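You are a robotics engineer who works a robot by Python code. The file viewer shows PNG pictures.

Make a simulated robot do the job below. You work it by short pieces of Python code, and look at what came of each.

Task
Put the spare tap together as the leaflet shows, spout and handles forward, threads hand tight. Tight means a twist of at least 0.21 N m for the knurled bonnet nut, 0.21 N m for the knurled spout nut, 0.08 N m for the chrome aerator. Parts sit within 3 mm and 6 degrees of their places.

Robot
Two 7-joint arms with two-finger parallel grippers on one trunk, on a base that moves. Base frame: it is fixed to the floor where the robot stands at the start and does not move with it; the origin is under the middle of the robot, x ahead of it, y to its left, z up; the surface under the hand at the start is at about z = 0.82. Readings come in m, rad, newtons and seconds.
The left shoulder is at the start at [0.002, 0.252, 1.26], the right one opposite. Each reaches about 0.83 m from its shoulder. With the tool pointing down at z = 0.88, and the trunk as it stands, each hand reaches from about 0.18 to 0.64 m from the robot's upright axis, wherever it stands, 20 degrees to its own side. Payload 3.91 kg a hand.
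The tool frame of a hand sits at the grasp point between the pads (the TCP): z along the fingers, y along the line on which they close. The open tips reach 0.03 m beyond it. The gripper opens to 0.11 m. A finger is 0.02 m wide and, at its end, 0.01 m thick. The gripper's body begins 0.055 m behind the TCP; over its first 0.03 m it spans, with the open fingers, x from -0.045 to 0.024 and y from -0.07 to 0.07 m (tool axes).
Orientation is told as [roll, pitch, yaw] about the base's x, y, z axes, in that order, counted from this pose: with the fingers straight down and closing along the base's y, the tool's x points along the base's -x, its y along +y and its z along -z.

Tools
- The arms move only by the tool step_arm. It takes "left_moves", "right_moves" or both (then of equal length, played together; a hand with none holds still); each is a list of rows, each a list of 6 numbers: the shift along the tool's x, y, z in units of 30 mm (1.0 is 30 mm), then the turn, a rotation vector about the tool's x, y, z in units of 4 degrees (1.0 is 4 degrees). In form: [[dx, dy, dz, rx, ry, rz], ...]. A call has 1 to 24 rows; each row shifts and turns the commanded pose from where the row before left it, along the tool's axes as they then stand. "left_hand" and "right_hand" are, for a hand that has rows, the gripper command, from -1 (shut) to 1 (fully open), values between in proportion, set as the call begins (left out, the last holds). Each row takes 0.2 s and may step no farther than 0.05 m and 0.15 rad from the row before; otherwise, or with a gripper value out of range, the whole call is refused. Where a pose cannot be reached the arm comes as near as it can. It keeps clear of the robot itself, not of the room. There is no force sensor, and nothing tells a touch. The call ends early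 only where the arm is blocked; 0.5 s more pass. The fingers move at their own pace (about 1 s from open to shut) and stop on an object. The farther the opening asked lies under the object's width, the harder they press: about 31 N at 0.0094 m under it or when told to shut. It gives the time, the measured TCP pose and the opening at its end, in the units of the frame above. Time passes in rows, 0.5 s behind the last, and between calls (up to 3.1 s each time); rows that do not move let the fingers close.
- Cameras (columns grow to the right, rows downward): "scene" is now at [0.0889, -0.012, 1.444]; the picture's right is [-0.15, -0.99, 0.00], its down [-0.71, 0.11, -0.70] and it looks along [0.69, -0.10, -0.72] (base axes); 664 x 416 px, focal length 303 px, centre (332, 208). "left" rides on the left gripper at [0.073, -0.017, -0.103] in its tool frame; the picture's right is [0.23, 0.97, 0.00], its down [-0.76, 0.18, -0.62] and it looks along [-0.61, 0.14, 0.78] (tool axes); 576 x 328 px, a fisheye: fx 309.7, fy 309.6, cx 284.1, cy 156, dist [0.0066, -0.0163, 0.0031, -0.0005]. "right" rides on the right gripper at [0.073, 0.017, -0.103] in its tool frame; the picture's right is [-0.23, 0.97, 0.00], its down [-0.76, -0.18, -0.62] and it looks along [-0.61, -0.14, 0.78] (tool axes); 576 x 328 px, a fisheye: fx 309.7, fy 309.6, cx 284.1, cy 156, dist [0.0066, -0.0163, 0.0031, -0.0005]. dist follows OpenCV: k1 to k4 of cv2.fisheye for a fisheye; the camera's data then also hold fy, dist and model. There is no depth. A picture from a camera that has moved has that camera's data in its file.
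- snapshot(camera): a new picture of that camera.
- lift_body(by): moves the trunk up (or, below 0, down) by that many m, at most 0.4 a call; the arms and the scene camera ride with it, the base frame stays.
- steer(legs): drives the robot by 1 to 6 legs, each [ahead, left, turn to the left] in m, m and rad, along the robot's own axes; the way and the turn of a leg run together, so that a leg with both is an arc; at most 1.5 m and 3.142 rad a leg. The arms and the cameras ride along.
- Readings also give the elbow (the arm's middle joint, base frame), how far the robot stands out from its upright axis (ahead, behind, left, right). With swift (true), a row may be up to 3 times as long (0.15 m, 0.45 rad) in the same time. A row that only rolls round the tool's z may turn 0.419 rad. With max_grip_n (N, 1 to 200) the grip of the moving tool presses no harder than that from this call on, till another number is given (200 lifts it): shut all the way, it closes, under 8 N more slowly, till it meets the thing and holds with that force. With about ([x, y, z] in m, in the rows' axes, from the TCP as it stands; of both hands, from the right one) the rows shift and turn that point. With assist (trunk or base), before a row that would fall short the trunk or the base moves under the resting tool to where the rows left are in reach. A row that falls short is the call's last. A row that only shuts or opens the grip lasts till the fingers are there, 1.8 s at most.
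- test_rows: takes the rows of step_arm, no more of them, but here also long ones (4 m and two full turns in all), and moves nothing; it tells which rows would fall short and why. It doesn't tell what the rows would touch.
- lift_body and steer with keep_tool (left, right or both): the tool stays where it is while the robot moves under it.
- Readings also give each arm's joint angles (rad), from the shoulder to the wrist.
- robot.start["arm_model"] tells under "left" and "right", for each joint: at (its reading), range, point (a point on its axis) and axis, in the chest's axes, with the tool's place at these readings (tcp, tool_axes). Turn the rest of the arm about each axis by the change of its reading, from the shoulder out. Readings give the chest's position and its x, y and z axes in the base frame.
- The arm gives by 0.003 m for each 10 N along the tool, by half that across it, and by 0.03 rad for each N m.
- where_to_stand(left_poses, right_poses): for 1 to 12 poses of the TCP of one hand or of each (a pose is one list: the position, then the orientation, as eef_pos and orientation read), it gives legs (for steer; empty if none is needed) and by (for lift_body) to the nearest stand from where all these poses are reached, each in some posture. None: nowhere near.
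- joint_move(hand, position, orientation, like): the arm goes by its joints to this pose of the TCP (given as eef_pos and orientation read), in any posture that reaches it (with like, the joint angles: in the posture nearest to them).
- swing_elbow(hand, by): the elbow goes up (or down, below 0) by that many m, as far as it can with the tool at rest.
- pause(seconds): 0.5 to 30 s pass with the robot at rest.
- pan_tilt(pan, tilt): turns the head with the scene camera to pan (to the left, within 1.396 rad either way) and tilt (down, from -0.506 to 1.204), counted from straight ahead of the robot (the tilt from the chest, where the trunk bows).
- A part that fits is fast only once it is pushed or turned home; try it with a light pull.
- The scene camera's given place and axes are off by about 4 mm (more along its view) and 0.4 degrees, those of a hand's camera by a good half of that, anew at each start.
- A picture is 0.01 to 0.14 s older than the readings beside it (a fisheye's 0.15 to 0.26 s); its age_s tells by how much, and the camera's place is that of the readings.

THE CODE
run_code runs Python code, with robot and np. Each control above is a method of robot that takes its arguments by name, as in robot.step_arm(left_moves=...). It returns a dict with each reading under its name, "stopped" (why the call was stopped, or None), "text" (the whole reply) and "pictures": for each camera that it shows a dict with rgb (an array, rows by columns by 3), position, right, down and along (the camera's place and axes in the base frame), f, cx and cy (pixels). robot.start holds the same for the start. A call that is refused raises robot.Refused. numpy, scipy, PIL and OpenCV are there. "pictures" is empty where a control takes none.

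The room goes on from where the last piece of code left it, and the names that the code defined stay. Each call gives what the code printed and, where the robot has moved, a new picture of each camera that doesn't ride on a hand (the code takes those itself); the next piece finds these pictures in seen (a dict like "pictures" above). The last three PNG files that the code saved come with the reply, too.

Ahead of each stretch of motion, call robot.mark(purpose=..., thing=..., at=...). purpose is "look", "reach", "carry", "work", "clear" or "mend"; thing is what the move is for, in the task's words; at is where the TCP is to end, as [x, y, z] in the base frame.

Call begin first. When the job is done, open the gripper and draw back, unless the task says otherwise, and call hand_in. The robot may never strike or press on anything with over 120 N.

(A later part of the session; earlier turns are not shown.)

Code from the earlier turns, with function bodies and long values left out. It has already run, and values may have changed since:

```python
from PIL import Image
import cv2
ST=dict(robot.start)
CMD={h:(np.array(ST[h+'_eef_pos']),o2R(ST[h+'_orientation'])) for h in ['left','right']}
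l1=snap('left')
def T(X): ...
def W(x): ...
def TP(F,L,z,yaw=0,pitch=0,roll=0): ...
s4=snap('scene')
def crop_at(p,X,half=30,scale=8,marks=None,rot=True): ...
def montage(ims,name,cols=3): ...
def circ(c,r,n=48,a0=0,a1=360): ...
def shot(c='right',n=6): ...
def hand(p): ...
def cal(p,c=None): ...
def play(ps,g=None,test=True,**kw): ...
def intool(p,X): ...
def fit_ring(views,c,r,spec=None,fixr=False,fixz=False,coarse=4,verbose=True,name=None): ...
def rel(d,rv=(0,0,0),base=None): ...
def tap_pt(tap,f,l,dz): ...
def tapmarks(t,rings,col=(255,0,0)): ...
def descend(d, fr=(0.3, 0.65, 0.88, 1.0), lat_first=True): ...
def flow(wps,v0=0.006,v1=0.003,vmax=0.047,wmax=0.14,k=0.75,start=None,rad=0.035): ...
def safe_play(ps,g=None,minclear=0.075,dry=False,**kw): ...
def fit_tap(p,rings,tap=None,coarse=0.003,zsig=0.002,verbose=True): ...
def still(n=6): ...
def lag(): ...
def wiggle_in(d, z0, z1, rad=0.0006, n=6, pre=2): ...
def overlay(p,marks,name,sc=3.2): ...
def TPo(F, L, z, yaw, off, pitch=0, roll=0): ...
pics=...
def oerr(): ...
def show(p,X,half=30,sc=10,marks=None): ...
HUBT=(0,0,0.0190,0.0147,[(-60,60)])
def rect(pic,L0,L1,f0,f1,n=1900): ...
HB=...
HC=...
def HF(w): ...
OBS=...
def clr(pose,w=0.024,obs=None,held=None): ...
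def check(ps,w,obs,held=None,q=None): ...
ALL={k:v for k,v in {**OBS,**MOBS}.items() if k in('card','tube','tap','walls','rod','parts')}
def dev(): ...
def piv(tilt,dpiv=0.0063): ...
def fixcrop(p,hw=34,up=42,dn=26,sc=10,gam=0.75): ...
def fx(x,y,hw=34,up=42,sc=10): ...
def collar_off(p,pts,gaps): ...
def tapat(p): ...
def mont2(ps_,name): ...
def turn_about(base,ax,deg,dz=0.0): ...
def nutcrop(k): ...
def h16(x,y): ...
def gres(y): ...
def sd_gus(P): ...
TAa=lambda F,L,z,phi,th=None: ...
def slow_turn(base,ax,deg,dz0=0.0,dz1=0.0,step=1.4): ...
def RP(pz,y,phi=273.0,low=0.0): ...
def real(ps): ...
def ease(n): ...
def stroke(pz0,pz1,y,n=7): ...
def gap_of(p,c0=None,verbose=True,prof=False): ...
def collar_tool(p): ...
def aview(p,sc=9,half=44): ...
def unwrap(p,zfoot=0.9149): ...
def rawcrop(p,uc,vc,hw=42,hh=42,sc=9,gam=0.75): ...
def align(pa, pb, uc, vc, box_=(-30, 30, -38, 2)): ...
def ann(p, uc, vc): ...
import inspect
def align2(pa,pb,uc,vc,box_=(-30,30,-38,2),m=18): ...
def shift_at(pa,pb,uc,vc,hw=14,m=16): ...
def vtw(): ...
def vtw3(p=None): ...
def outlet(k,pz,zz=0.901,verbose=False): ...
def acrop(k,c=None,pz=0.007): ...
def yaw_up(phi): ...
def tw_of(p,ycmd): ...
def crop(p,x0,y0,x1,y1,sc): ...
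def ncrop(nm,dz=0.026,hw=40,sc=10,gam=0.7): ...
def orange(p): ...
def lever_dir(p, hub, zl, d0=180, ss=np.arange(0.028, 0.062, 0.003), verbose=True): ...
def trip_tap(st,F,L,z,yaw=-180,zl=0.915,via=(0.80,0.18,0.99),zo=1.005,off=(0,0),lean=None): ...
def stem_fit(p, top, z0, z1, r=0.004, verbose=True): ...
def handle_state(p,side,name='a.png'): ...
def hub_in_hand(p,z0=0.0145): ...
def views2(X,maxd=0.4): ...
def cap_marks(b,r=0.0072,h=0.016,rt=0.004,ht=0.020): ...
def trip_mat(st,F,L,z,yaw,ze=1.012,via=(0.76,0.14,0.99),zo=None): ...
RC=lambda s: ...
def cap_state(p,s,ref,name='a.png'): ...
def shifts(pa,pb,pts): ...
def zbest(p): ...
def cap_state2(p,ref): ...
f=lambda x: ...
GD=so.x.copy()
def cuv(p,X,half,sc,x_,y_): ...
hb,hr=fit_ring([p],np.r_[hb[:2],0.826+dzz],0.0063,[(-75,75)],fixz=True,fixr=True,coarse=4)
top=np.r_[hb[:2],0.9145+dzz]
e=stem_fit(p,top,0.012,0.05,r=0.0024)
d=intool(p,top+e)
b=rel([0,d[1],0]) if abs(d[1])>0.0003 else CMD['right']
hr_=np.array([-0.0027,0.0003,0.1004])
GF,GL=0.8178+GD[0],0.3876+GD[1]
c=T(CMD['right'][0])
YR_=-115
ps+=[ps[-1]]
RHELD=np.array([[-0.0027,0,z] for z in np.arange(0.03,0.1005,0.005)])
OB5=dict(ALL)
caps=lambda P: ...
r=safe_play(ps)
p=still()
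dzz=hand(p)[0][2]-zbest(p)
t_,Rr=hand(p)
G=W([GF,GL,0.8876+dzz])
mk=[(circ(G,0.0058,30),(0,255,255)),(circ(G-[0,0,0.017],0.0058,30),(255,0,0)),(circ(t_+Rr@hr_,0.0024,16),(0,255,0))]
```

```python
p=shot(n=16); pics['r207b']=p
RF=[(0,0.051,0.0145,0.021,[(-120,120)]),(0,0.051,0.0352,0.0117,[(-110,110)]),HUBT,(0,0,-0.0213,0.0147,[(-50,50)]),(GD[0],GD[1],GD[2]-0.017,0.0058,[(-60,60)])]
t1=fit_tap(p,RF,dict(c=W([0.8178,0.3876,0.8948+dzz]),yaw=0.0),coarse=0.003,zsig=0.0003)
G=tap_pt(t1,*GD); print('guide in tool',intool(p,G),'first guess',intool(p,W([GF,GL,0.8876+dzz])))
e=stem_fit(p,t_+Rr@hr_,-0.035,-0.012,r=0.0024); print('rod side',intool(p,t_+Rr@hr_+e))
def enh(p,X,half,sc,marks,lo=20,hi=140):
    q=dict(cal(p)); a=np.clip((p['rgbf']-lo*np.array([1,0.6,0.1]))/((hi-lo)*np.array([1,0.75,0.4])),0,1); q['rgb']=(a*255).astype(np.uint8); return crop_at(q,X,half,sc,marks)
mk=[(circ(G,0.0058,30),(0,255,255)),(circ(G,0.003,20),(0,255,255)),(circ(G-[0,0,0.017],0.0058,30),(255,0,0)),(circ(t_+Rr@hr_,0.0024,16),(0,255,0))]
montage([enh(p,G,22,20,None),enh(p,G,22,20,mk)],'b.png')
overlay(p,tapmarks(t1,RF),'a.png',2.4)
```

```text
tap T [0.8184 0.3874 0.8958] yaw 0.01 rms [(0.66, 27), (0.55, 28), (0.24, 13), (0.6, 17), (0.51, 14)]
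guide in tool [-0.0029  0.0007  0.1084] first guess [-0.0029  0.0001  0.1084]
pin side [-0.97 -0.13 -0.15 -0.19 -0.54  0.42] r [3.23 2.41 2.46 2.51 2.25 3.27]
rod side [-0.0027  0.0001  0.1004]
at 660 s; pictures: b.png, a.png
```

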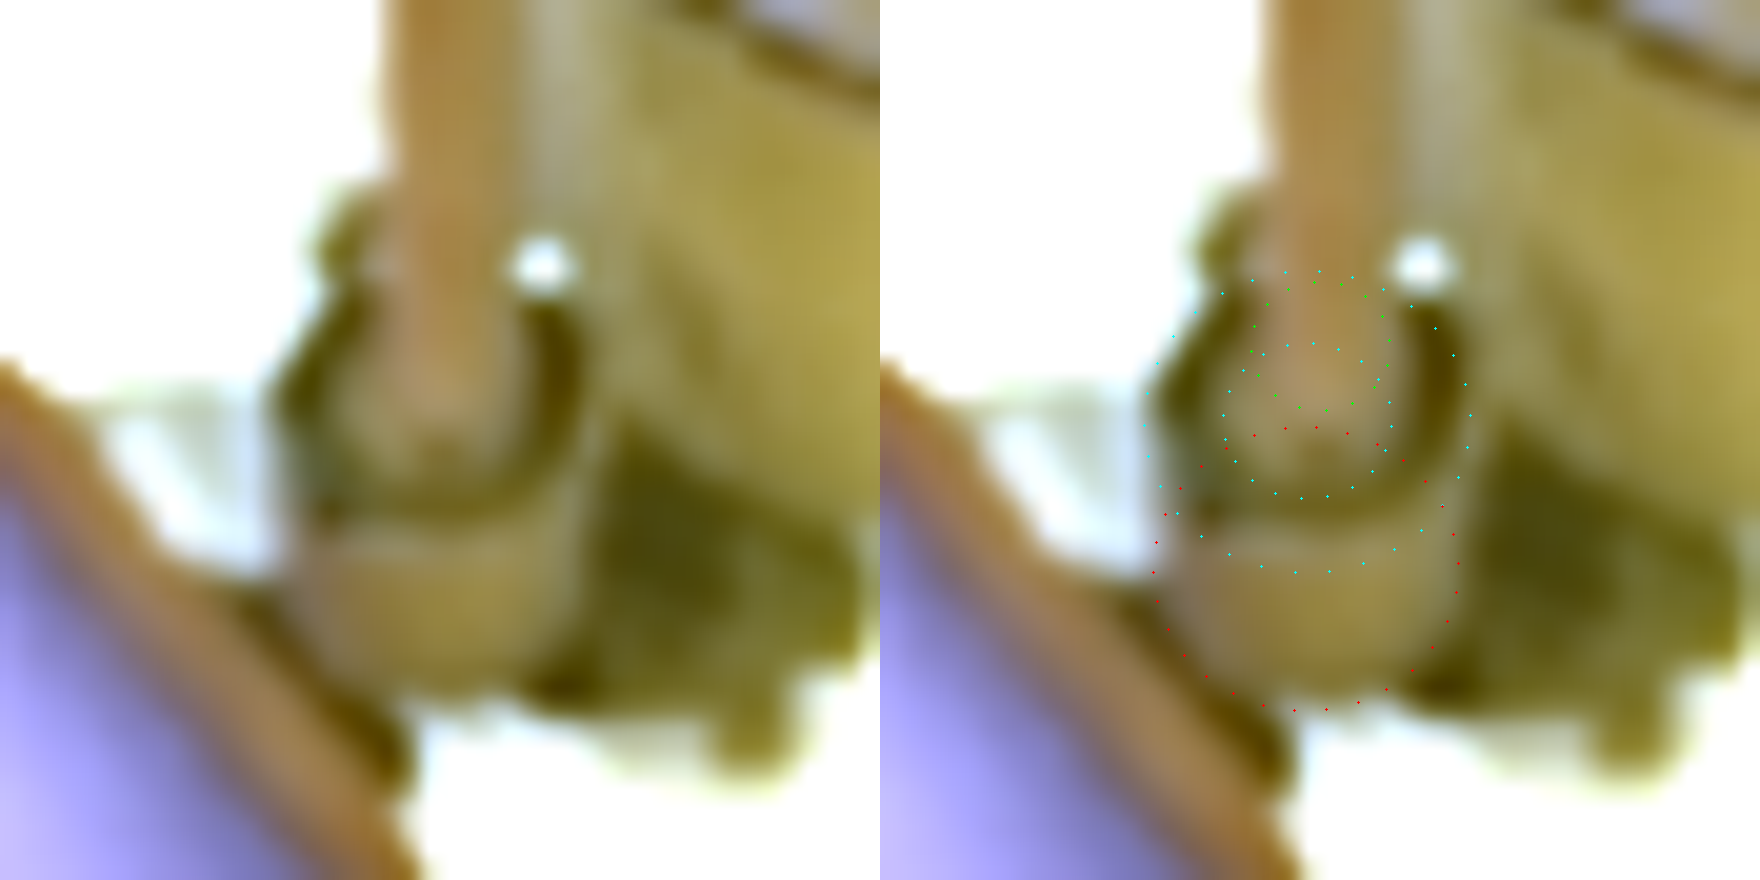

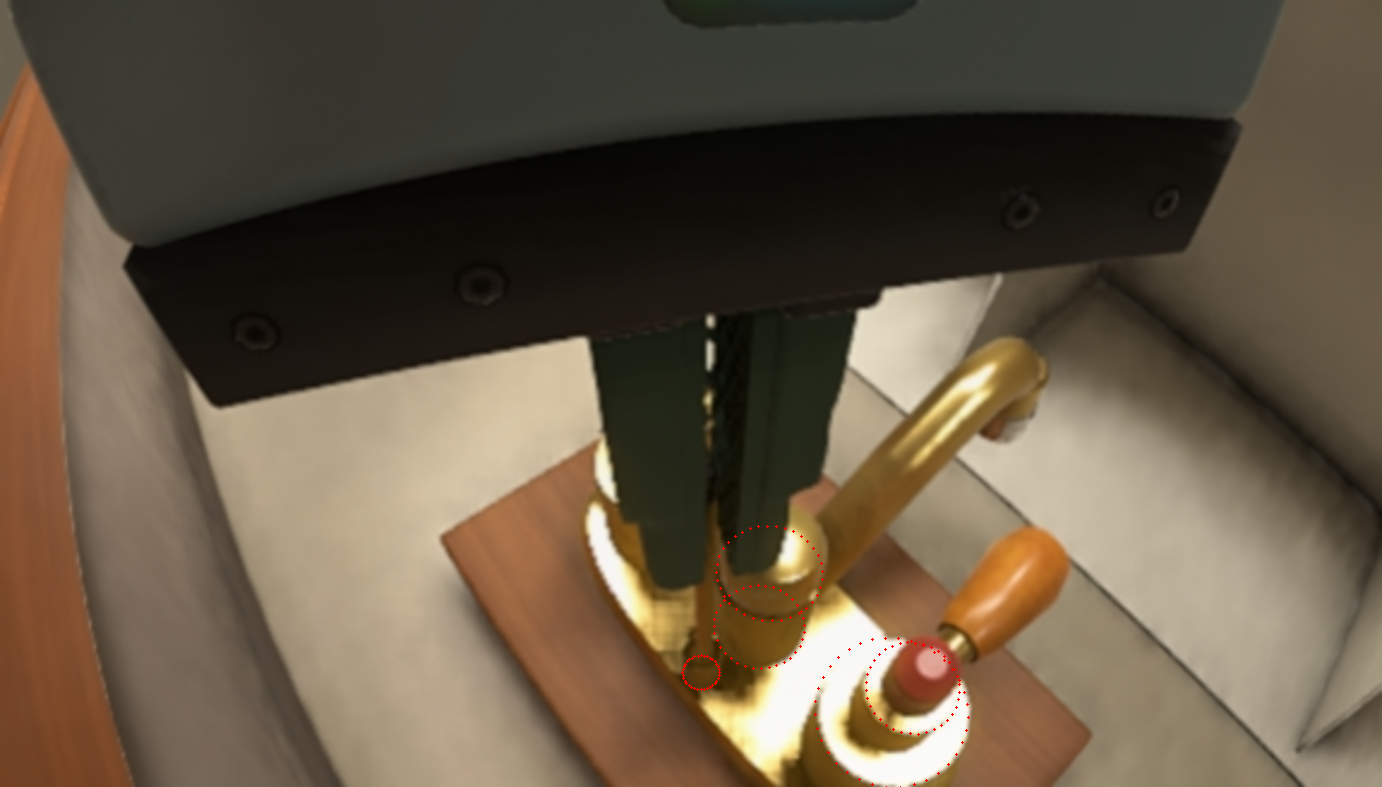

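```python
r=play(wiggle_in([-0.0005,0.0005],0.0065,0.0125,rad=0.0005,n=6,pre=2)); print(r['stopped'],dev(),lag(),oerr())
p=shot(n=10); pics['r208']=p
def rod_state(p,ref):
    dzz=hand(p)[0][2]-zbest(p)
    t1=fit_tap(p,RF,dict(c=W([0.8178,0.3876,0.8948+dzz]),yaw=0.0),coarse=0.003,zsig=0.0003); G=intool(p,tap_pt(t1,*GD)); print('guide in tool',G,'lag',round(lag(),4))
    Image.fromarray(np.hstack([crop(x,255,195,335,300,10) for x in (ref,p)])).save('a.png'); return G
G=rod_state(p,pics['r207b'])
```

```text
t 662.2 T [0.844  0.3889 0.9843] w 0.0042 q [ 1.16  0.96 -0.94  1.15 -1.92  1.62 -0.08] elbT [0.667 0.138 1.172]
None [ 0.  -1.1  0.1] 0.00014665444881767353 (array([0.004 , 0.    , 0.0043]), array([ 0.0029, -0.0011,  0.0032]), array([-0.    , -0.0007,  0.0003]), array([ 0.0001, -0.0015, -0.    ]))
tap T [0.8185 0.3881 0.8957] yaw 0.01 rms [(0.5, 26), (0.55, 30), (0.35, 19), (0.61, 12), (0.83, 16)]
guide in tool [-0.0018  0.0001  0.0954] lag 0.0001
at 662 s; pictures: scene, a.png
```

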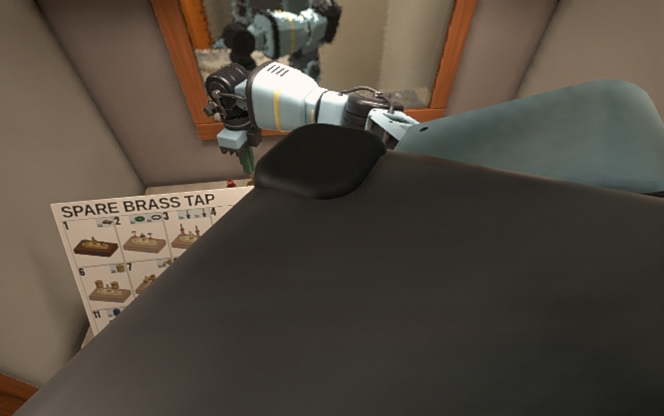

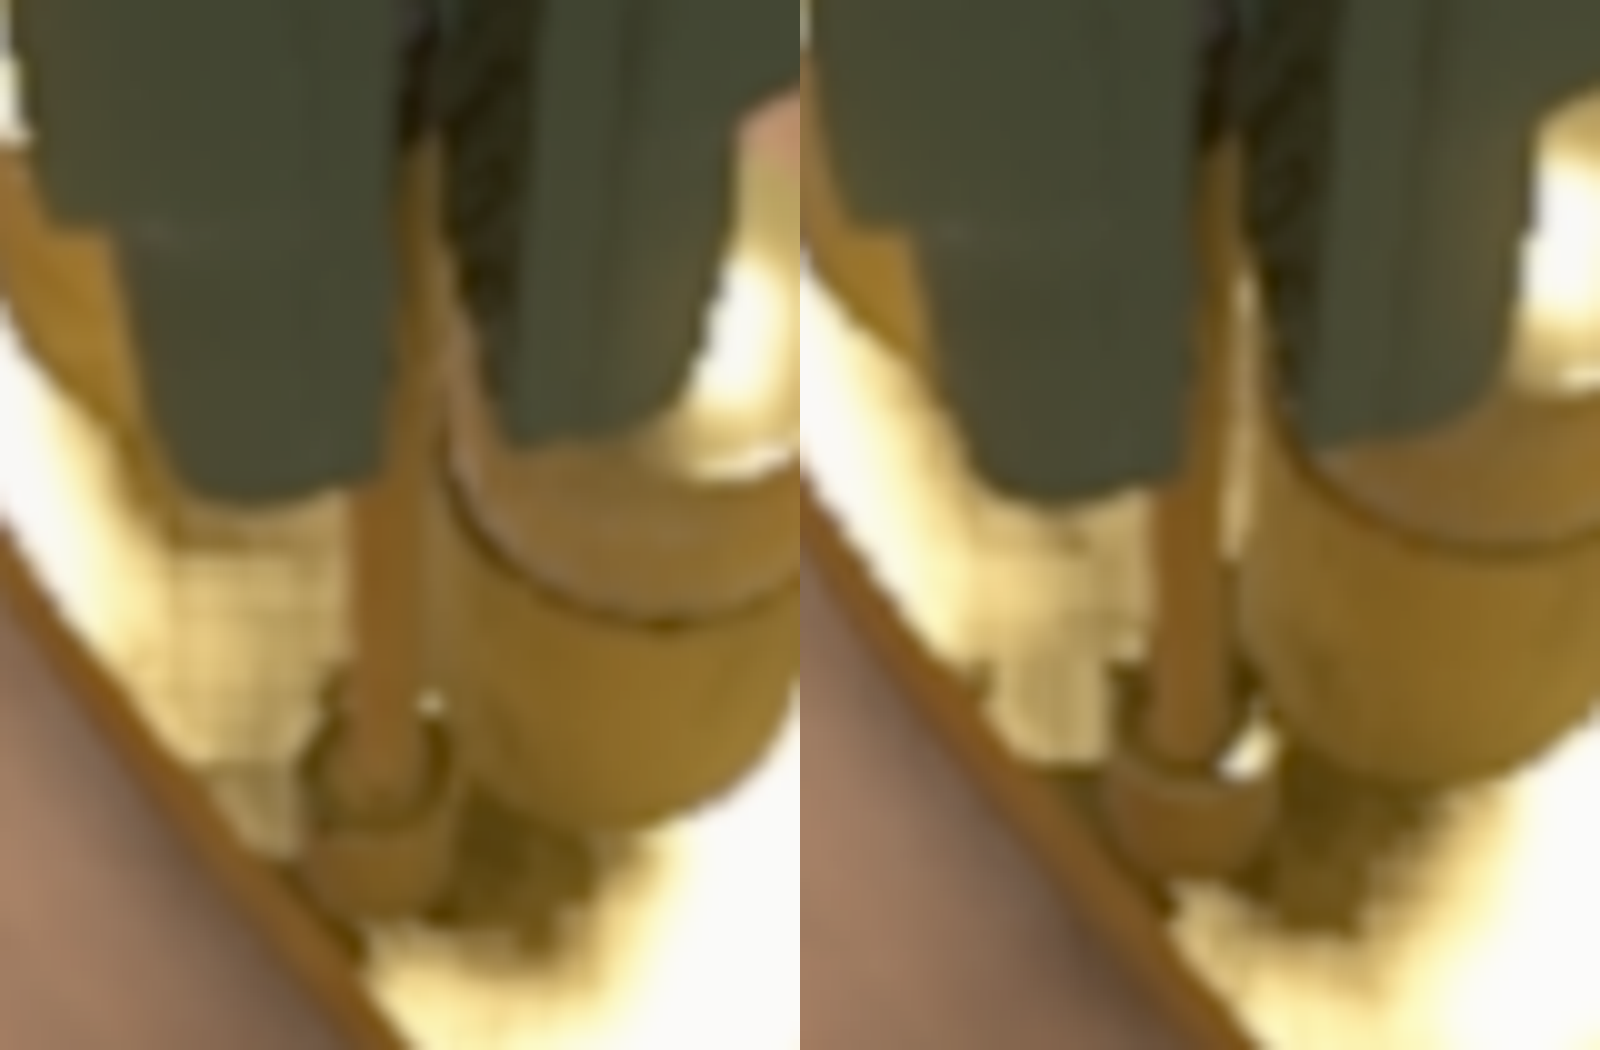

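```python
r=play([rel([0.0005,0,z]) for z in (0.003,0.008,0.012,0.014,0.015)]); print(r['stopped'],dev(),lag(),oerr())
p=still(); pics['r209']=p
G=rod_state(p,pics['r208'])
```

```text
t 663.4 T [0.8438 0.3892 0.9691] w 0.0042 q [ 1.14  0.95 -0.94  1.14 -1.92  1.59 -0.09] elbT [0.665 0.136 1.162]
None [-0.2 -1.   0.7] 0.0007141780110984097 (array([-0.    ,  0.002 ,  0.0023]), array([0.0015, 0.004 , 0.0036]), array([-0.0004, -0.0009,  0.0001]), array([-0.0001, -0.0011,  0.0013]))
tap T [0.8184 0.3873 0.895 ] yaw 0.09 rms [(0.46, 31), (0.78, 26), (0.41, 12), (0.35, 15), (0.24, 18)]
guide in tool [-0.0029 -0.0005  0.0808] lag 0.0002
at 664 s; pictures: scene, a.png
```

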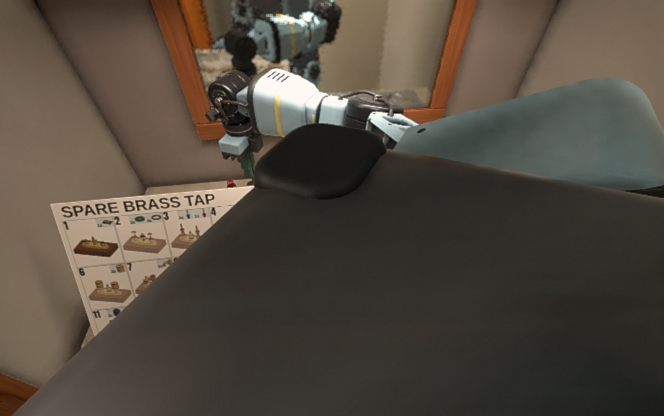

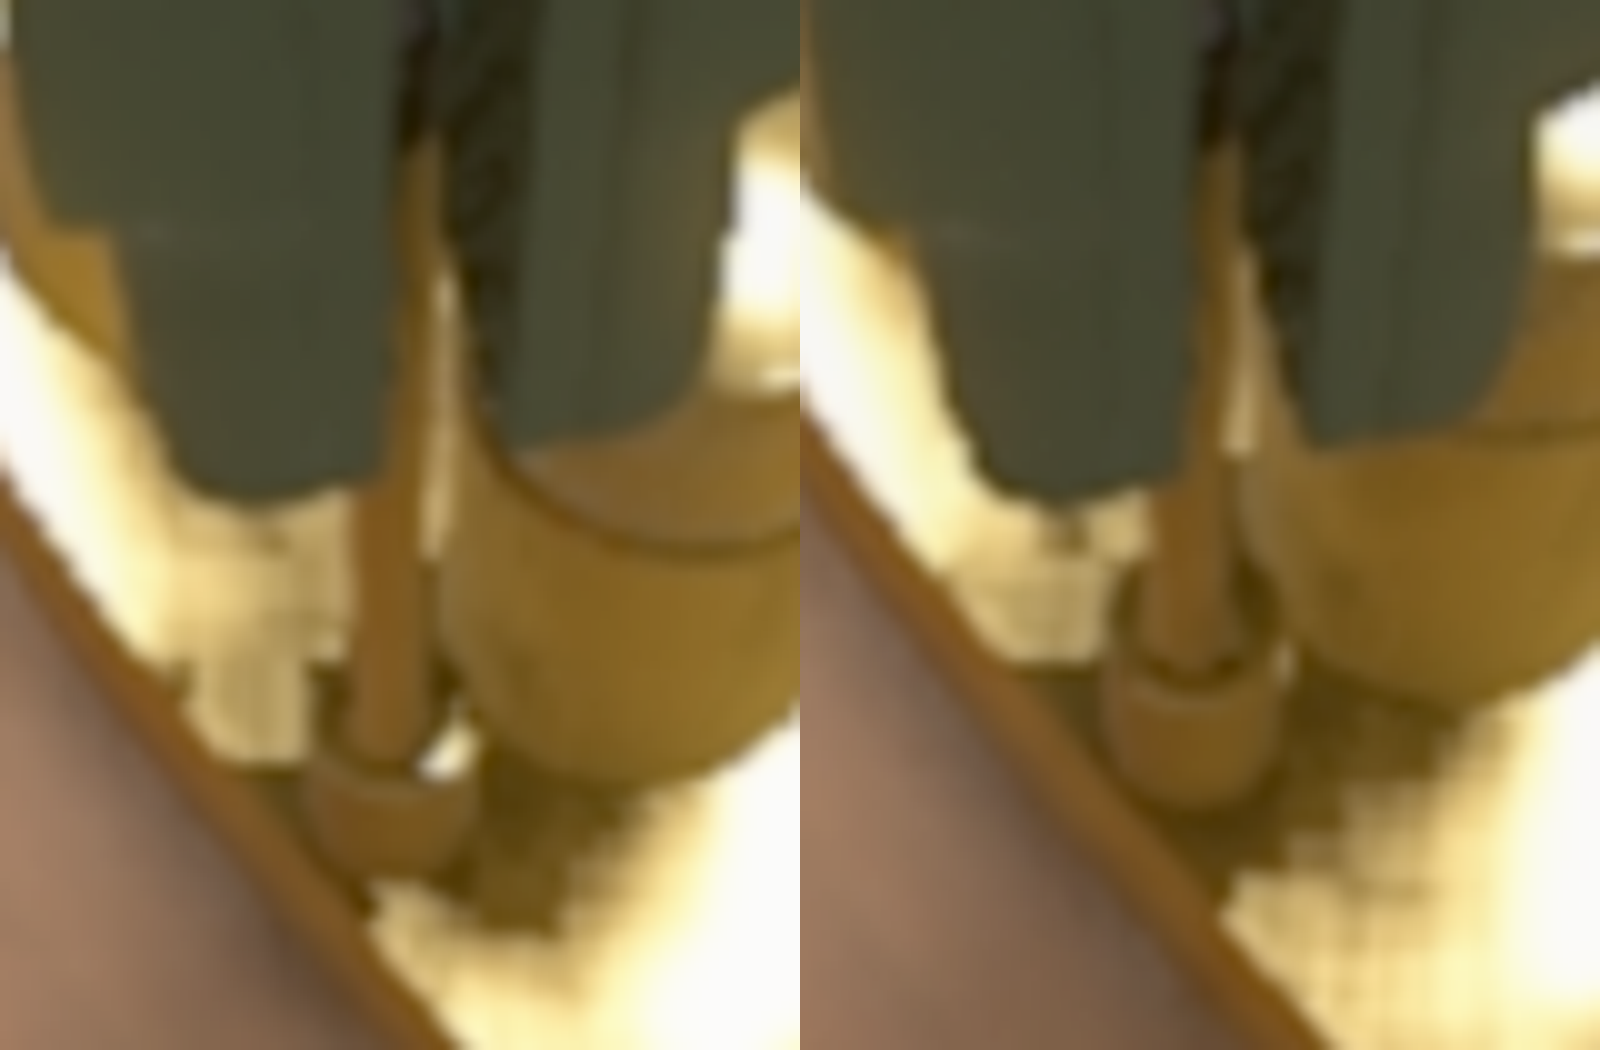

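```python
r=play([rel([0,-0.0003,z]) for z in (0.002,0.004,0.005)]); print(r['stopped'],dev(),lag(),oerr())
p=still(); pics['r210']=p
G=rod_state(p,pics['r209'])
```

```text
t 664.8 T [0.8434 0.3889 0.969 ] w 0.0042 q [ 1.14  0.95 -0.94  1.13 -1.92  1.58 -0.09] elbT [0.668 0.14  1.162]
None [-0.4 -1.   5.6] 0.005624333550415028 (array([0.001 , 0.006 , 0.0043]), array([-0.0012,  0.0065,  0.0056]), array([-0.0006, -0.0013,  0.005 ]), array([-0.0002, -0.0007,  0.0062]))
tap T [0.8187 0.3875 0.8949] yaw 0.05 rms [(0.57, 29), (0.69, 28), (0.47, 14), (0.48, 16), (0.22, 16)]
guide in tool [-0.0026 -0.0002  0.0808] lag 0.0054
at 665 s; pictures: scene, a.png
```

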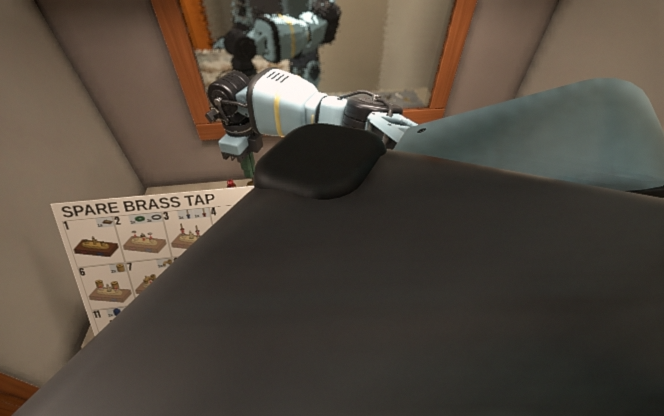

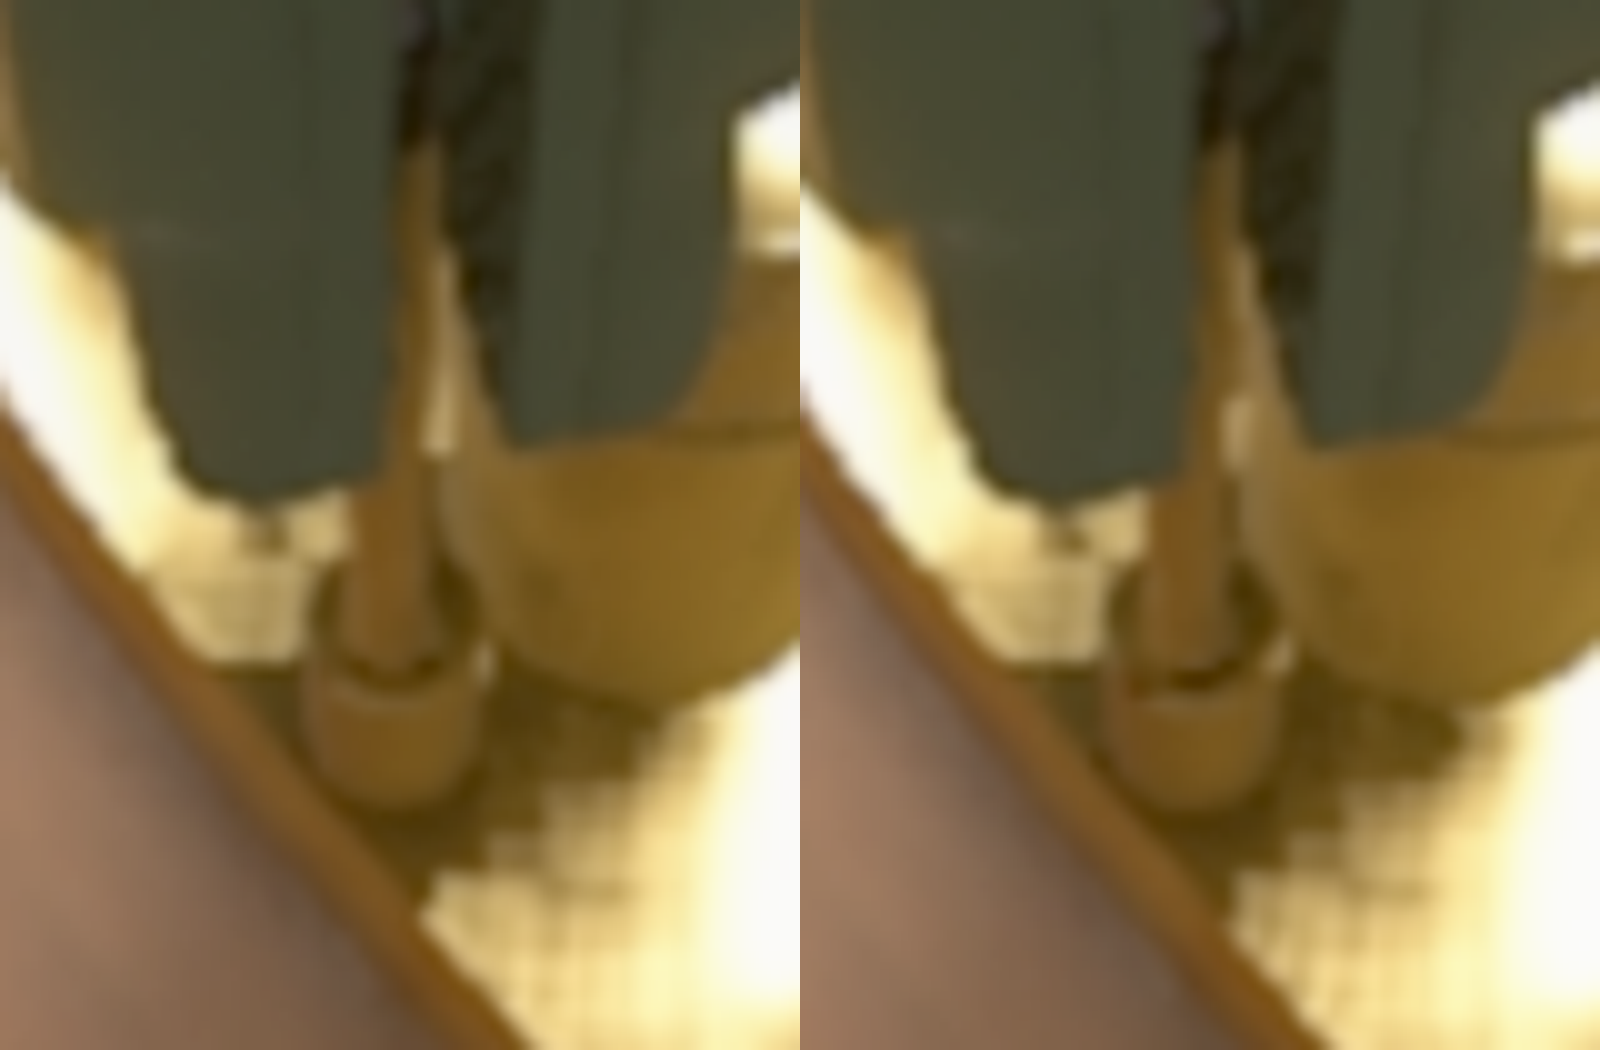

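```python
robot.mark(purpose='work',thing='lift rod',at=[float(x) for x in CMD['right'][0]])
r=play([rel([0,0,z]) for z in (0.0015,0.0027)]); print(r['stopped'],dev(),lag(),oerr())
p=shot(); pics['r211']=p
shifts(pics['r210'],p,dict(guide=(294,268),redcap=(400,262),nutrim=(330,238),rodtip=(297,206)))
l_=lag()
robot.mark(purpose='clear',thing='lift rod',at=[float(x) for x in rel([0,0,-0.04])[0]])
r=play([rel([0,0,-(l_-0.0007)*f]) for f in (0.4,0.85,1.0)]); print(dev())
r=play([CMD['right']]+[rel([0,0,-z]) for z in (0.002,0.008)],g=0.016,test=False); print(dev())
p=still(); pics['r212']=p
dzz=hand(p)[0][2]-zbest(p)
t1=fit_tap(p,RF,dict(c=W([0.8178,0.3876,0.8948+dzz]),yaw=0.0),coarse=0.003,zsig=0.0003); G=tap_pt(t1,*GD)
mk=[(np.array([G+[0,0,z] for z in np.arange(0,0.0701,0.005)]),(255,0,0)),(circ(G+[0,0,0.069],0.0024,16),(0,255,0))]
montage([show(p,G+[0,0,0.04],55,9,mk)],'a.png')
```

```text
t 665.9 T [0.8437 0.3888 0.9689] w 0.0042 q [ 1.14  0.95 -0.94  1.13 -1.92  1.58 -0.09] elbT [0.664 0.135 1.162]
None [-0.2 -1.   8.2] 0.008246539684753973 (array([0.002 , 0.008 , 0.0043]), array([0.0002, 0.0087, 0.0022]), array([-0.0003, -0.0013,  0.0076]), array([-0.0001, -0.0006,  0.0089]))
   guide [0.03 0.1 ]   redcap [0.06 0.09]   nutrim [ 0.31 -0.33]   rodtip [ 0.01 -0.06]
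t 666.6 T [0.8421 0.3902 0.9694] w 0.0042 q [ 1.13  0.96 -0.94  1.15 -1.92  1.58 -0.08] elbT [0.667 0.134 1.165]
[-1.7 -1.1  0.6]
t 667.9 T [0.8438 0.389  0.9759] w 0.0163 q [ 1.15  0.95 -0.94  1.14 -1.92  1.6  -0.09] elbT [0.666 0.135 1.166]
[-0.6 -1.7 -0.7]
tap T [0.8179 0.3874 0.8956] yaw -0.01 rms [(0.51, 29), (0.64, 29), (0.43, 21), (0.5, 17), (0.25, 15)]
at 668 s; pictures: scene, a.png
```

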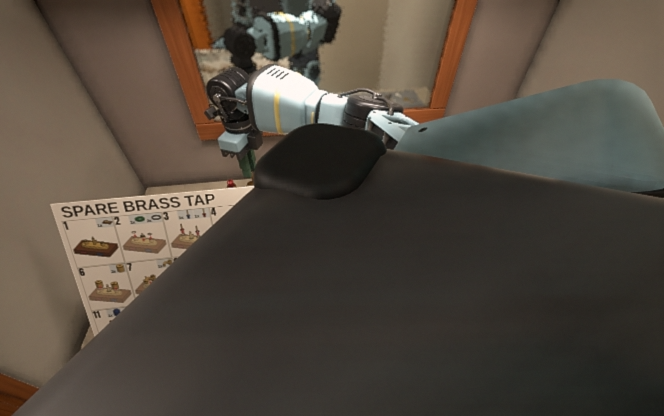

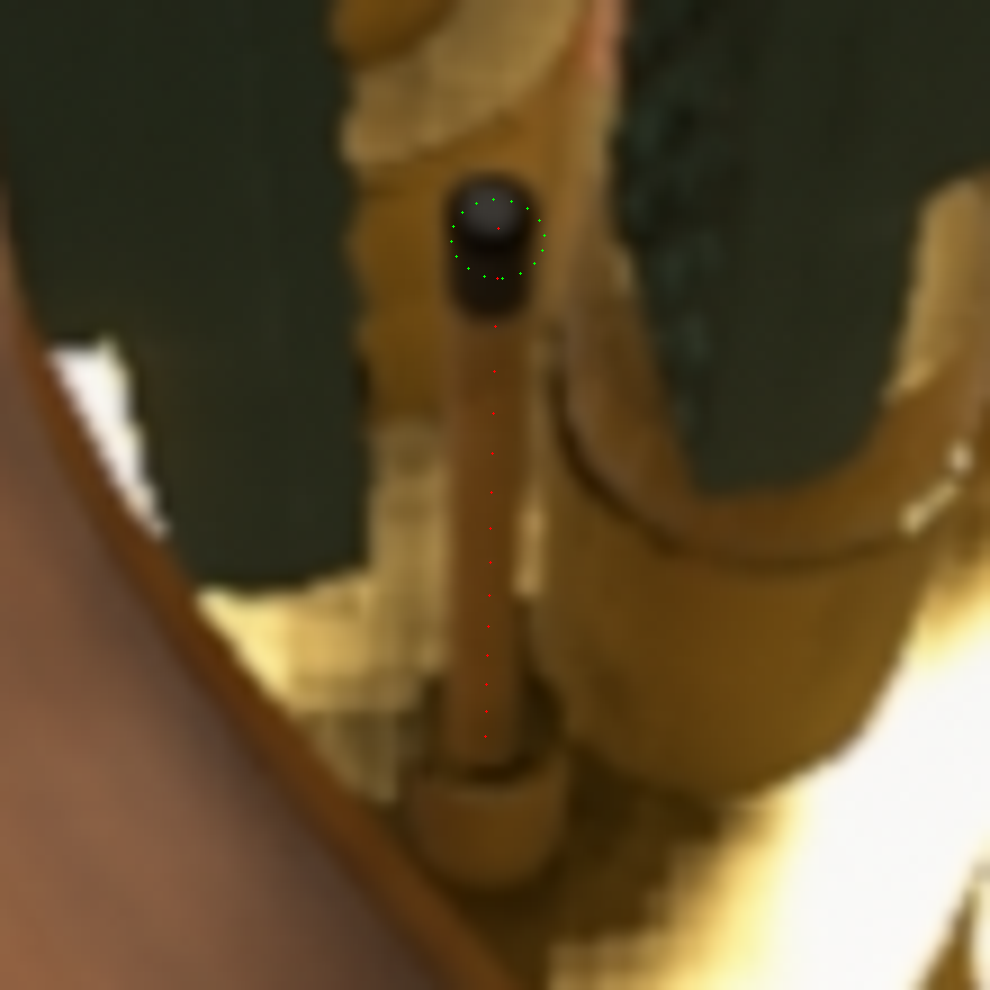

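```python
XK=W([0.543,-0.165,0.826])
def lathe(b,prof,col=(0,255,255)): return [(circ(b+[0,0,h],r,28),col) for r,h in prof]
PK=[(0.0062,0),(0.0062,0.008),(0.0088,0.0165),(0.004,0.021)]
PP=[(0.0062,0),(0.0062,0.009),(0.0042,0.014)]
ims=[]
for k in ['r48','r47','r52','r41','r6','r198','r199','r183']:
    p=pics[k]; a=np.ascontiguousarray(show(p,XK+[0,0,0.011],28,8,lathe(XK,PK)+lathe(W([0.532,-0.1495,0.826]),PP,(255,0,0)))); cv2.putText(a,k,(5,25),0,0.8,(255,255,0),2); ims.append(a)
montage(ims,'a.png',4)
ims=[]
for k in ['r48','r47','r52','r41','r6','r198','r199','r183']:
    p=pics[k]; a=np.ascontiguousarray(show(p,XK+[0,0,0.011],28,8)); ims.append(a)
montage(ims,'b.png',4)
Image.fromarray(rect(l1,0.52,0.42,0.2,0.36,900)).save('c.png')
```

```text
at 668 s; pictures: a.png, b.png, c.png
```

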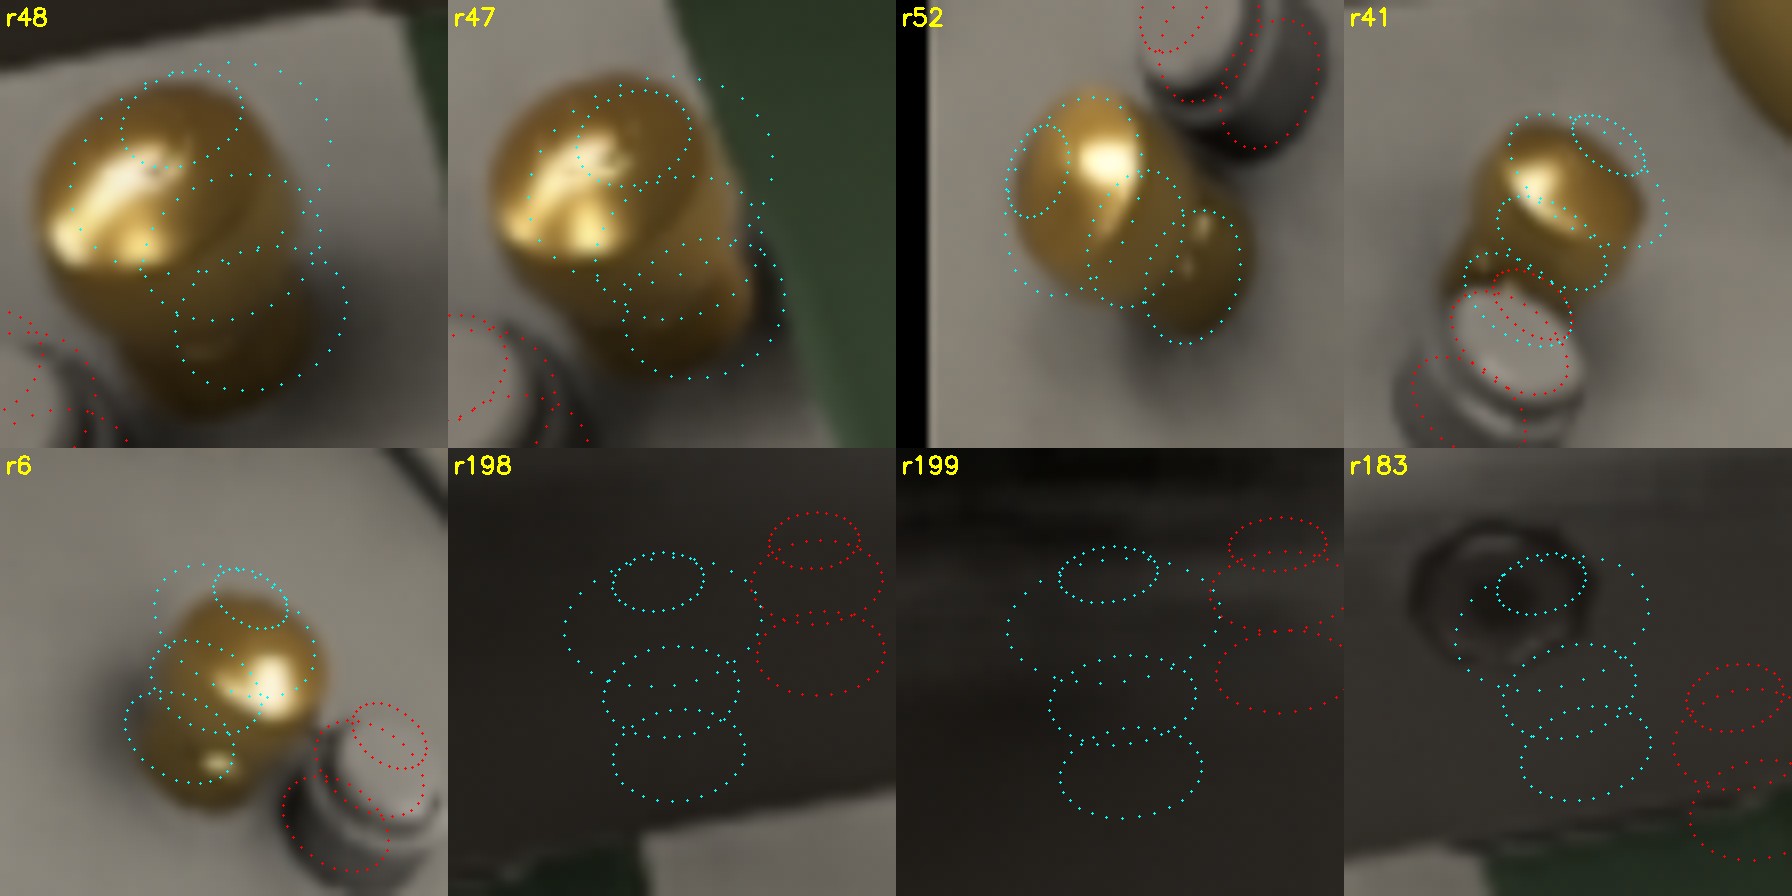

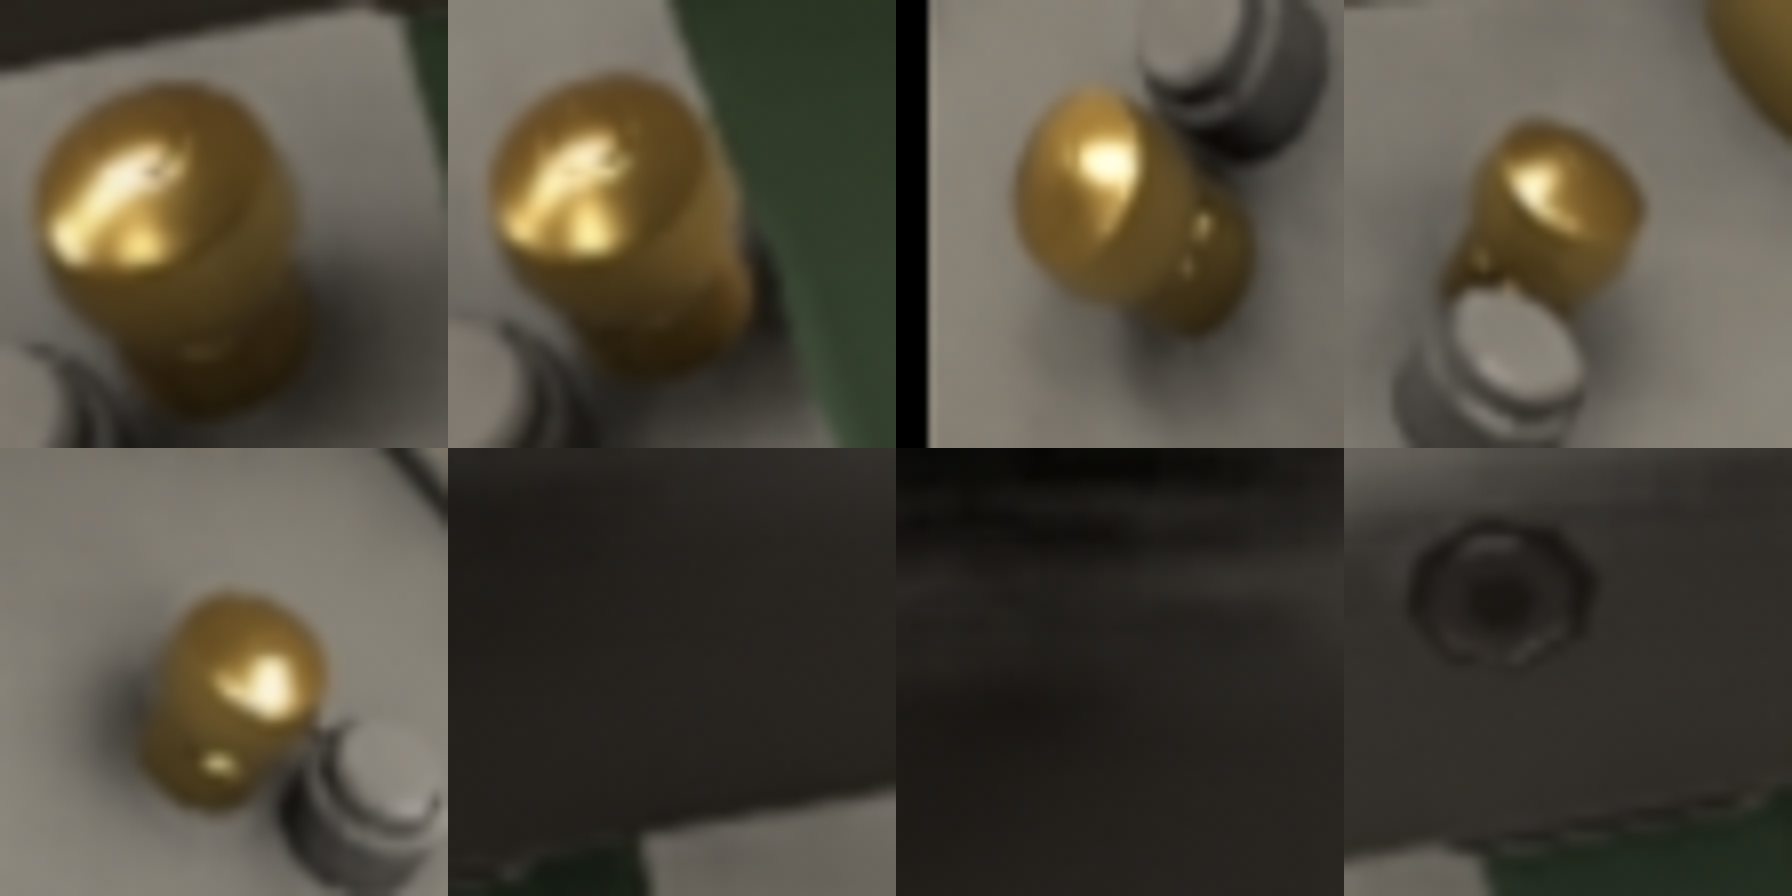

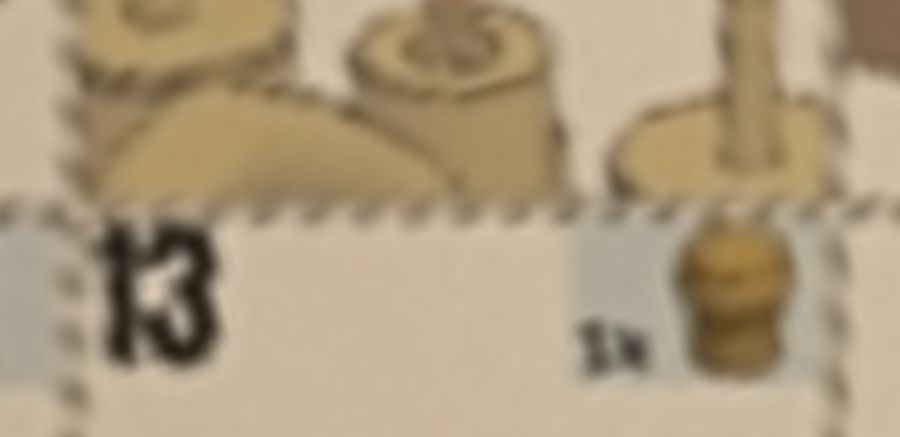

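```python
c=T(CMD['right'][0]); KF,KL=0.5415,-0.1635
for yk in (-55,-70):
  for via in ((0.76,0.12,1.0),(0.82,0.10,1.0)):
    ps=flow([TP(c[0],c[1],1.03,-113),TP(*via,(yk-115)/2),TP(KF+0.002,KL,0.925,yk),TP(KF+0.002,KL,0.888,yk)],rad=0.03); ps2=[TP(KF+0.002,KL,0.861,yk)]
    out=check(ps+ps2,0.026,OB5); print(np.round([q for q,e in out[-7:]],2))
    st=ps2[-1]
    ps3=flow([TP(KF,KL,0.925,yk),TP(0.77,0.12,1.02,(yk-115)/2),TP(GF,GL,1.035,-115),TP(GF,GL,0.98,-115)],start=st); out=check(ps3,0.017,OB5,q=out[-1][0]); print()
```

```text
end q [ 1.07  2.23 -2.41  1.95 -1.61  0.21 -1.67] elb [ 0.475 -0.168  1.352] min clear 0.122 at row 0 max j2 2.39 min margin [1.78 0.18 0.16 0.35 0.94 0.32 1.17] err 0.0
{'card': (0.0844, 6), 'tube': (0.0498, 0), 'tap': (0.0192, 0), 'walls': (0.0398, 0), 'parts': (-0.015, 20), 'caps': (0.0191, 0)}
arm: card 0.072 lowest 1.042 wall 0.156 max dq [0.1  0.16 0.14 0.17 0.09 0.14 0.21]
[[ 0.85  2.34 -1.96  2.15 -1.51  0.44 -1.46]
 [ 0.91  2.38 -2.1   2.11 -1.48  0.38 -1.67]
 [ 0.98  2.39 -2.23  2.06 -1.46  0.34 -1.83]
 [ 1.01  2.35 -2.29  2.02 -1.49  0.3  -1.82]
 [ 1.02  2.33 -2.32  2.01 -1.51  0.28 -1.79]
 [ 1.03  2.32 -2.32  2.   -1.52  0.27 -1.78]
 [ 1.07  2.23 -2.41  1.95 -1.61  0.21 -1.67]]
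end q [ 1.07  0.92 -0.78  1.16 -2.01  1.67 -0.1 ] elb [0.661 0.138 1.153] min clear 0.11 at row 19 max j2 2.38 min margin [1.85 0.18 0.18 0.35 0.85 0.25 1.22] err 0.0
{'card': (0.0899, 12), 'tube': (0.0483, 19), 'tap': (0.016, 19), 'walls': (0.0416, 17), 'parts': (-0.0123, 0), 'caps': (0.0239, 17)}
arm: card 0.061 lowest 1.048 wall 0.156 max dq [0.12 0.19 0.16 0.15 0.12 0.17 0.18]

end q [ 1.07  2.23 -2.41  1.95 -1.61  0.2  -1.67] elb [ 0.476 -0.168  1.352] min clear 0.122 at row 0 max j2 2.39 min margin [1.78 0.17 0.16 0.41 0.94 0.32 1.17] err 0.0
{'card': (0.1171, 3), 'tube': (0.05, 0), 'tap': (0.0195, 0), 'walls': (0.0399, 0), 'parts': (-0.015, 20), 'caps': (0.0191, 0)}
arm: card 0.072 lowest 1.042 wall 0.156 max dq [0.09 0.14 0.15 0.13 0.09 0.13 0.17]
[[ 0.87  2.33 -1.94  2.1  -1.44  0.46 -1.52]
 [ 0.91  2.37 -2.08  2.09 -1.44  0.4  -1.69]
 [ 0.98  2.39 -2.22  2.06 -1.45  0.34 -1.83]
 [ 1.01  2.35 -2.29  2.02 -1.48  0.3  -1.82]
 [ 1.02  2.33 -2.31  2.01 -1.51  0.28 -1.79]
 [ 1.02  2.31 -2.32  2.   -1.52  0.27 -1.78]
 [ 1.07  2.23 -2.41  1.95 -1.61  0.2  -1.67]]
end q [ 1.07  0.92 -0.77  1.16 -2.02  1.67 -0.1 ] elb [0.661 0.139 1.152] min clear 0.11 at row 19 max j2 2.38 min margin [1.84 0.19 0.18 0.35 0.85 0.25 1.22] err 0.0
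{'card': (0.0899, 12), 'tube': (0.0483, 19), 'tap': (0.016, 19), 'walls': (0.0416, 17), 'parts': (-0.0123, 0), 'caps': (0.0239, 17)}
arm: card 0.06 lowest 1.048 wall 0.156 max dq [0.12 0.19 0.16 0.15 0.12 0.17 0.18]

end q [ 1.06  2.22 -2.41  1.95 -1.61  0.2  -1.4 ] elb [ 0.477 -0.167  1.353] min clear 0.122 at row 0 max j2 2.39 min margin [1.78 0.18 0.16 0.35 0.94 0.32 1.43] err 0.0
{'card': (0.0848, 6), 'tube': (0.0498, 0), 'tap': (0.0192, 0), 'walls': (0.0398, 0), 'parts': (-0.015, 20), 'caps': (0.0191, 0)}
arm: card 0.072 lowest 1.042 wall 0.156 max dq [0.1  0.16 0.15 0.17 0.09 0.14 0.19]
[[ 0.85  2.34 -1.96  2.15 -1.51  0.43 -1.23]
 [ 0.9   2.38 -2.1   2.11 -1.47  0.37 -1.42]
 [ 0.98  2.39 -2.23  2.06 -1.45  0.33 -1.57]
 [ 1.01  2.35 -2.29  2.02 -1.48  0.29 -1.56]
 [ 1.02  2.32 -2.32  2.01 -1.5   0.27 -1.53]
 [ 1.02  2.31 -2.32  2.   -1.51  0.26 -1.52]
 [ 1.06  2.22 -2.41  1.95 -1.61  0.2  -1.4 ]]
end q [ 1.08  0.92 -0.78  1.16 -2.01  1.67 -0.1 ] elb [0.661 0.138 1.153] min clear 0.111 at row 19 max j2 2.38 min margin [1.85 0.19 0.18 0.35 0.85 0.25 1.47] err 0.0
{'card': (0.0917, 12), 'tube': (0.0483, 19), 'tap': (0.016, 19), 'walls': (0.0416, 17), 'parts': (-0.0123, 0), 'caps': (0.0239, 17)}
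arm: card 0.061 lowest 1.048 wall 0.156 max dq [0.12 0.19 0.16 0.15 0.12 0.17 0.17]

end q [ 1.05  2.22 -2.41  1.95 -1.6   0.19 -1.4 ] elb [ 0.48  -0.165  1.353] min clear 0.122 at row 0 max j2 2.39 min margin [1.78 0.18 0.16 0.41 0.94 0.32 1.42] err 0.0
{'card': (0.1161, 4), 'tube': (0.05, 0), 'tap': (0.0195, 0), 'walls': (0.0399, 0), 'parts': (-0.015, 20), 'caps': (0.0191, 0)}
arm: card 0.072 lowest 1.042 wall 0.156 max dq [0.09 0.14 0.15 0.13 0.1  0.13 0.15]
[[ 0.86  2.32 -1.94  2.1  -1.43  0.46 -1.3 ]
 [ 0.9   2.37 -2.08  2.09 -1.44  0.39 -1.45]
 [ 0.97  2.39 -2.22  2.06 -1.44  0.33 -1.58]
 [ 1.    2.35 -2.29  2.02 -1.47  0.29 -1.56]
 [ 1.01  2.32 -2.31  2.01 -1.5   0.26 -1.54]
 [ 1.01  2.31 -2.32  2.   -1.51  0.26 -1.52]
 [ 1.05  2.22 -2.41  1.95 -1.6   0.19 -1.4 ]]
end q [ 1.07  0.92 -0.77  1.16 -2.02  1.67 -0.11] elb [0.66  0.139 1.152] min clear 0.11 at row 19 max j2 2.37 min margin [1.83 0.19 0.18 0.35 0.84 0.24 1.47] err 0.0
{'card': (0.0917, 12), 'tube': (0.0483, 19), 'tap': (0.016, 19), 'walls': (0.0416, 17), 'parts': (-0.0123, 0), 'caps': (0.0239, 17)}
arm: card 0.06 lowest 1.048 wall 0.156 max dq [0.12 0.19 0.16 0.15 0.13 0.18 0.17]
at 668 s; pictures: none, as the robot has not moved
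```

```python
print(T(CMD['right'][0]))
```

```text
[0.844  0.3902 0.9768]
at 668 s; pictures: none, as the robot has not moved
```

```python
c=T(CMD['right'][0]); KF,KL=0.5415,-0.1635; yk=-55
ps=flow([TP(c[0],c[1],1.03,-113),TP(0.80,0.11,1.0,(yk-115)/2),TP(KF+0.002,KL,0.925,yk),TP(KF+0.002,KL,0.888,yk)],rad=0.03)
for x in ps: print(np.round(T(x[0]),4))
out=check(ps,0.026,OB5)
print(list(OB5))
```

```text
[0.844  0.3902 0.9834]
[0.8438 0.3893 0.999 ]
[0.8402 0.3662 1.0223]
[0.8331 0.3211 1.0219]
[0.8261 0.2761 1.0178]
[0.819  0.2312 1.013 ]
[0.8115 0.1863 1.0081]
[0.802  0.1419 1.0028]
[0.7842 0.1006 0.9959]
[0.7567 0.0652 0.9874]
[0.7267 0.0318 0.9786]
[ 0.696  -0.0009  0.9696]
[ 0.6653 -0.0336  0.9606]
[ 0.6346 -0.0664  0.9516]
[ 0.6039 -0.0991  0.9427]
[ 0.5734 -0.1316  0.9324]
[ 0.5484 -0.1582  0.9161]
[ 0.5435 -0.1635  0.8991]
[ 0.5435 -0.1635  0.8913]
[ 0.5435 -0.1635  0.888 ]
end q [ 1.03  2.32 -2.32  2.   -1.52  0.27 -1.78] elb [ 0.455 -0.169  1.374] min clear 0.122 at row 0 max j2 2.39 min margin [1.78 0.17 0.24 0.4  0.94 0.32 1.17] err 0.0
{'card': (0.1096, 4), 'tube': (0.0499, 0), 'tap': (0.0194, 0), 'walls': (0.0399, 0), 'parts': (0.008, 19), 'caps': (0.0191, 0)}
arm: card 0.072 lowest 1.068 wall 0.155 max dq [0.09 0.15 0.15 0.14 0.09 0.13 0.18]
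['card', 'tube', 'tap', 'walls', 'parts', 'caps']
at 668 s; pictures: none, as the robot has not moved
```

```python
robot.mark(purpose='reach',thing='brass knob',at=[float(v) for v in W([KF,KL,0.861])])
r=safe_play(ps+[ps[-1]],0.028)
print(r['stopped'])
p=still(); pics['r213']=p; dzz=hand(p)[0][2]-zbest(p); print('dzz',dzz,dev())
b=W([KF,KL,0.826+dzz])
overlay(p,lathe(b,[(0.0065,0),(0.0085,0.012),(0.0085,0.017)]),'a.png',sc=2.4)
im=show(p,b+[0,0,0.01],40,10); print(type(im)); Image.fromarray(np.asarray(im)).save('b.png')
```

```text
end q [ 1.03  2.32 -2.32  2.   -1.52  0.27 -1.78] elb [ 0.455 -0.169  1.374] min clear 0.122 at row 0 max j2 2.39 min margin [1.78 0.17 0.24 0.4  0.94 0.32 1.17] err 0.0
rows 21
t 672.7 T [ 0.5431 -0.1629  0.8864] w 0.0281 q [ 1.    2.3  -2.33  2.   -1.46  0.22 -1.82] elbT [ 0.466 -0.162  1.374]
None
dzz 0.0004737537723994434 [-0.1  0.3 -1.6]
<class 'numpy.ndarray'>
at 673 s; pictures: scene, a.png, b.png
```

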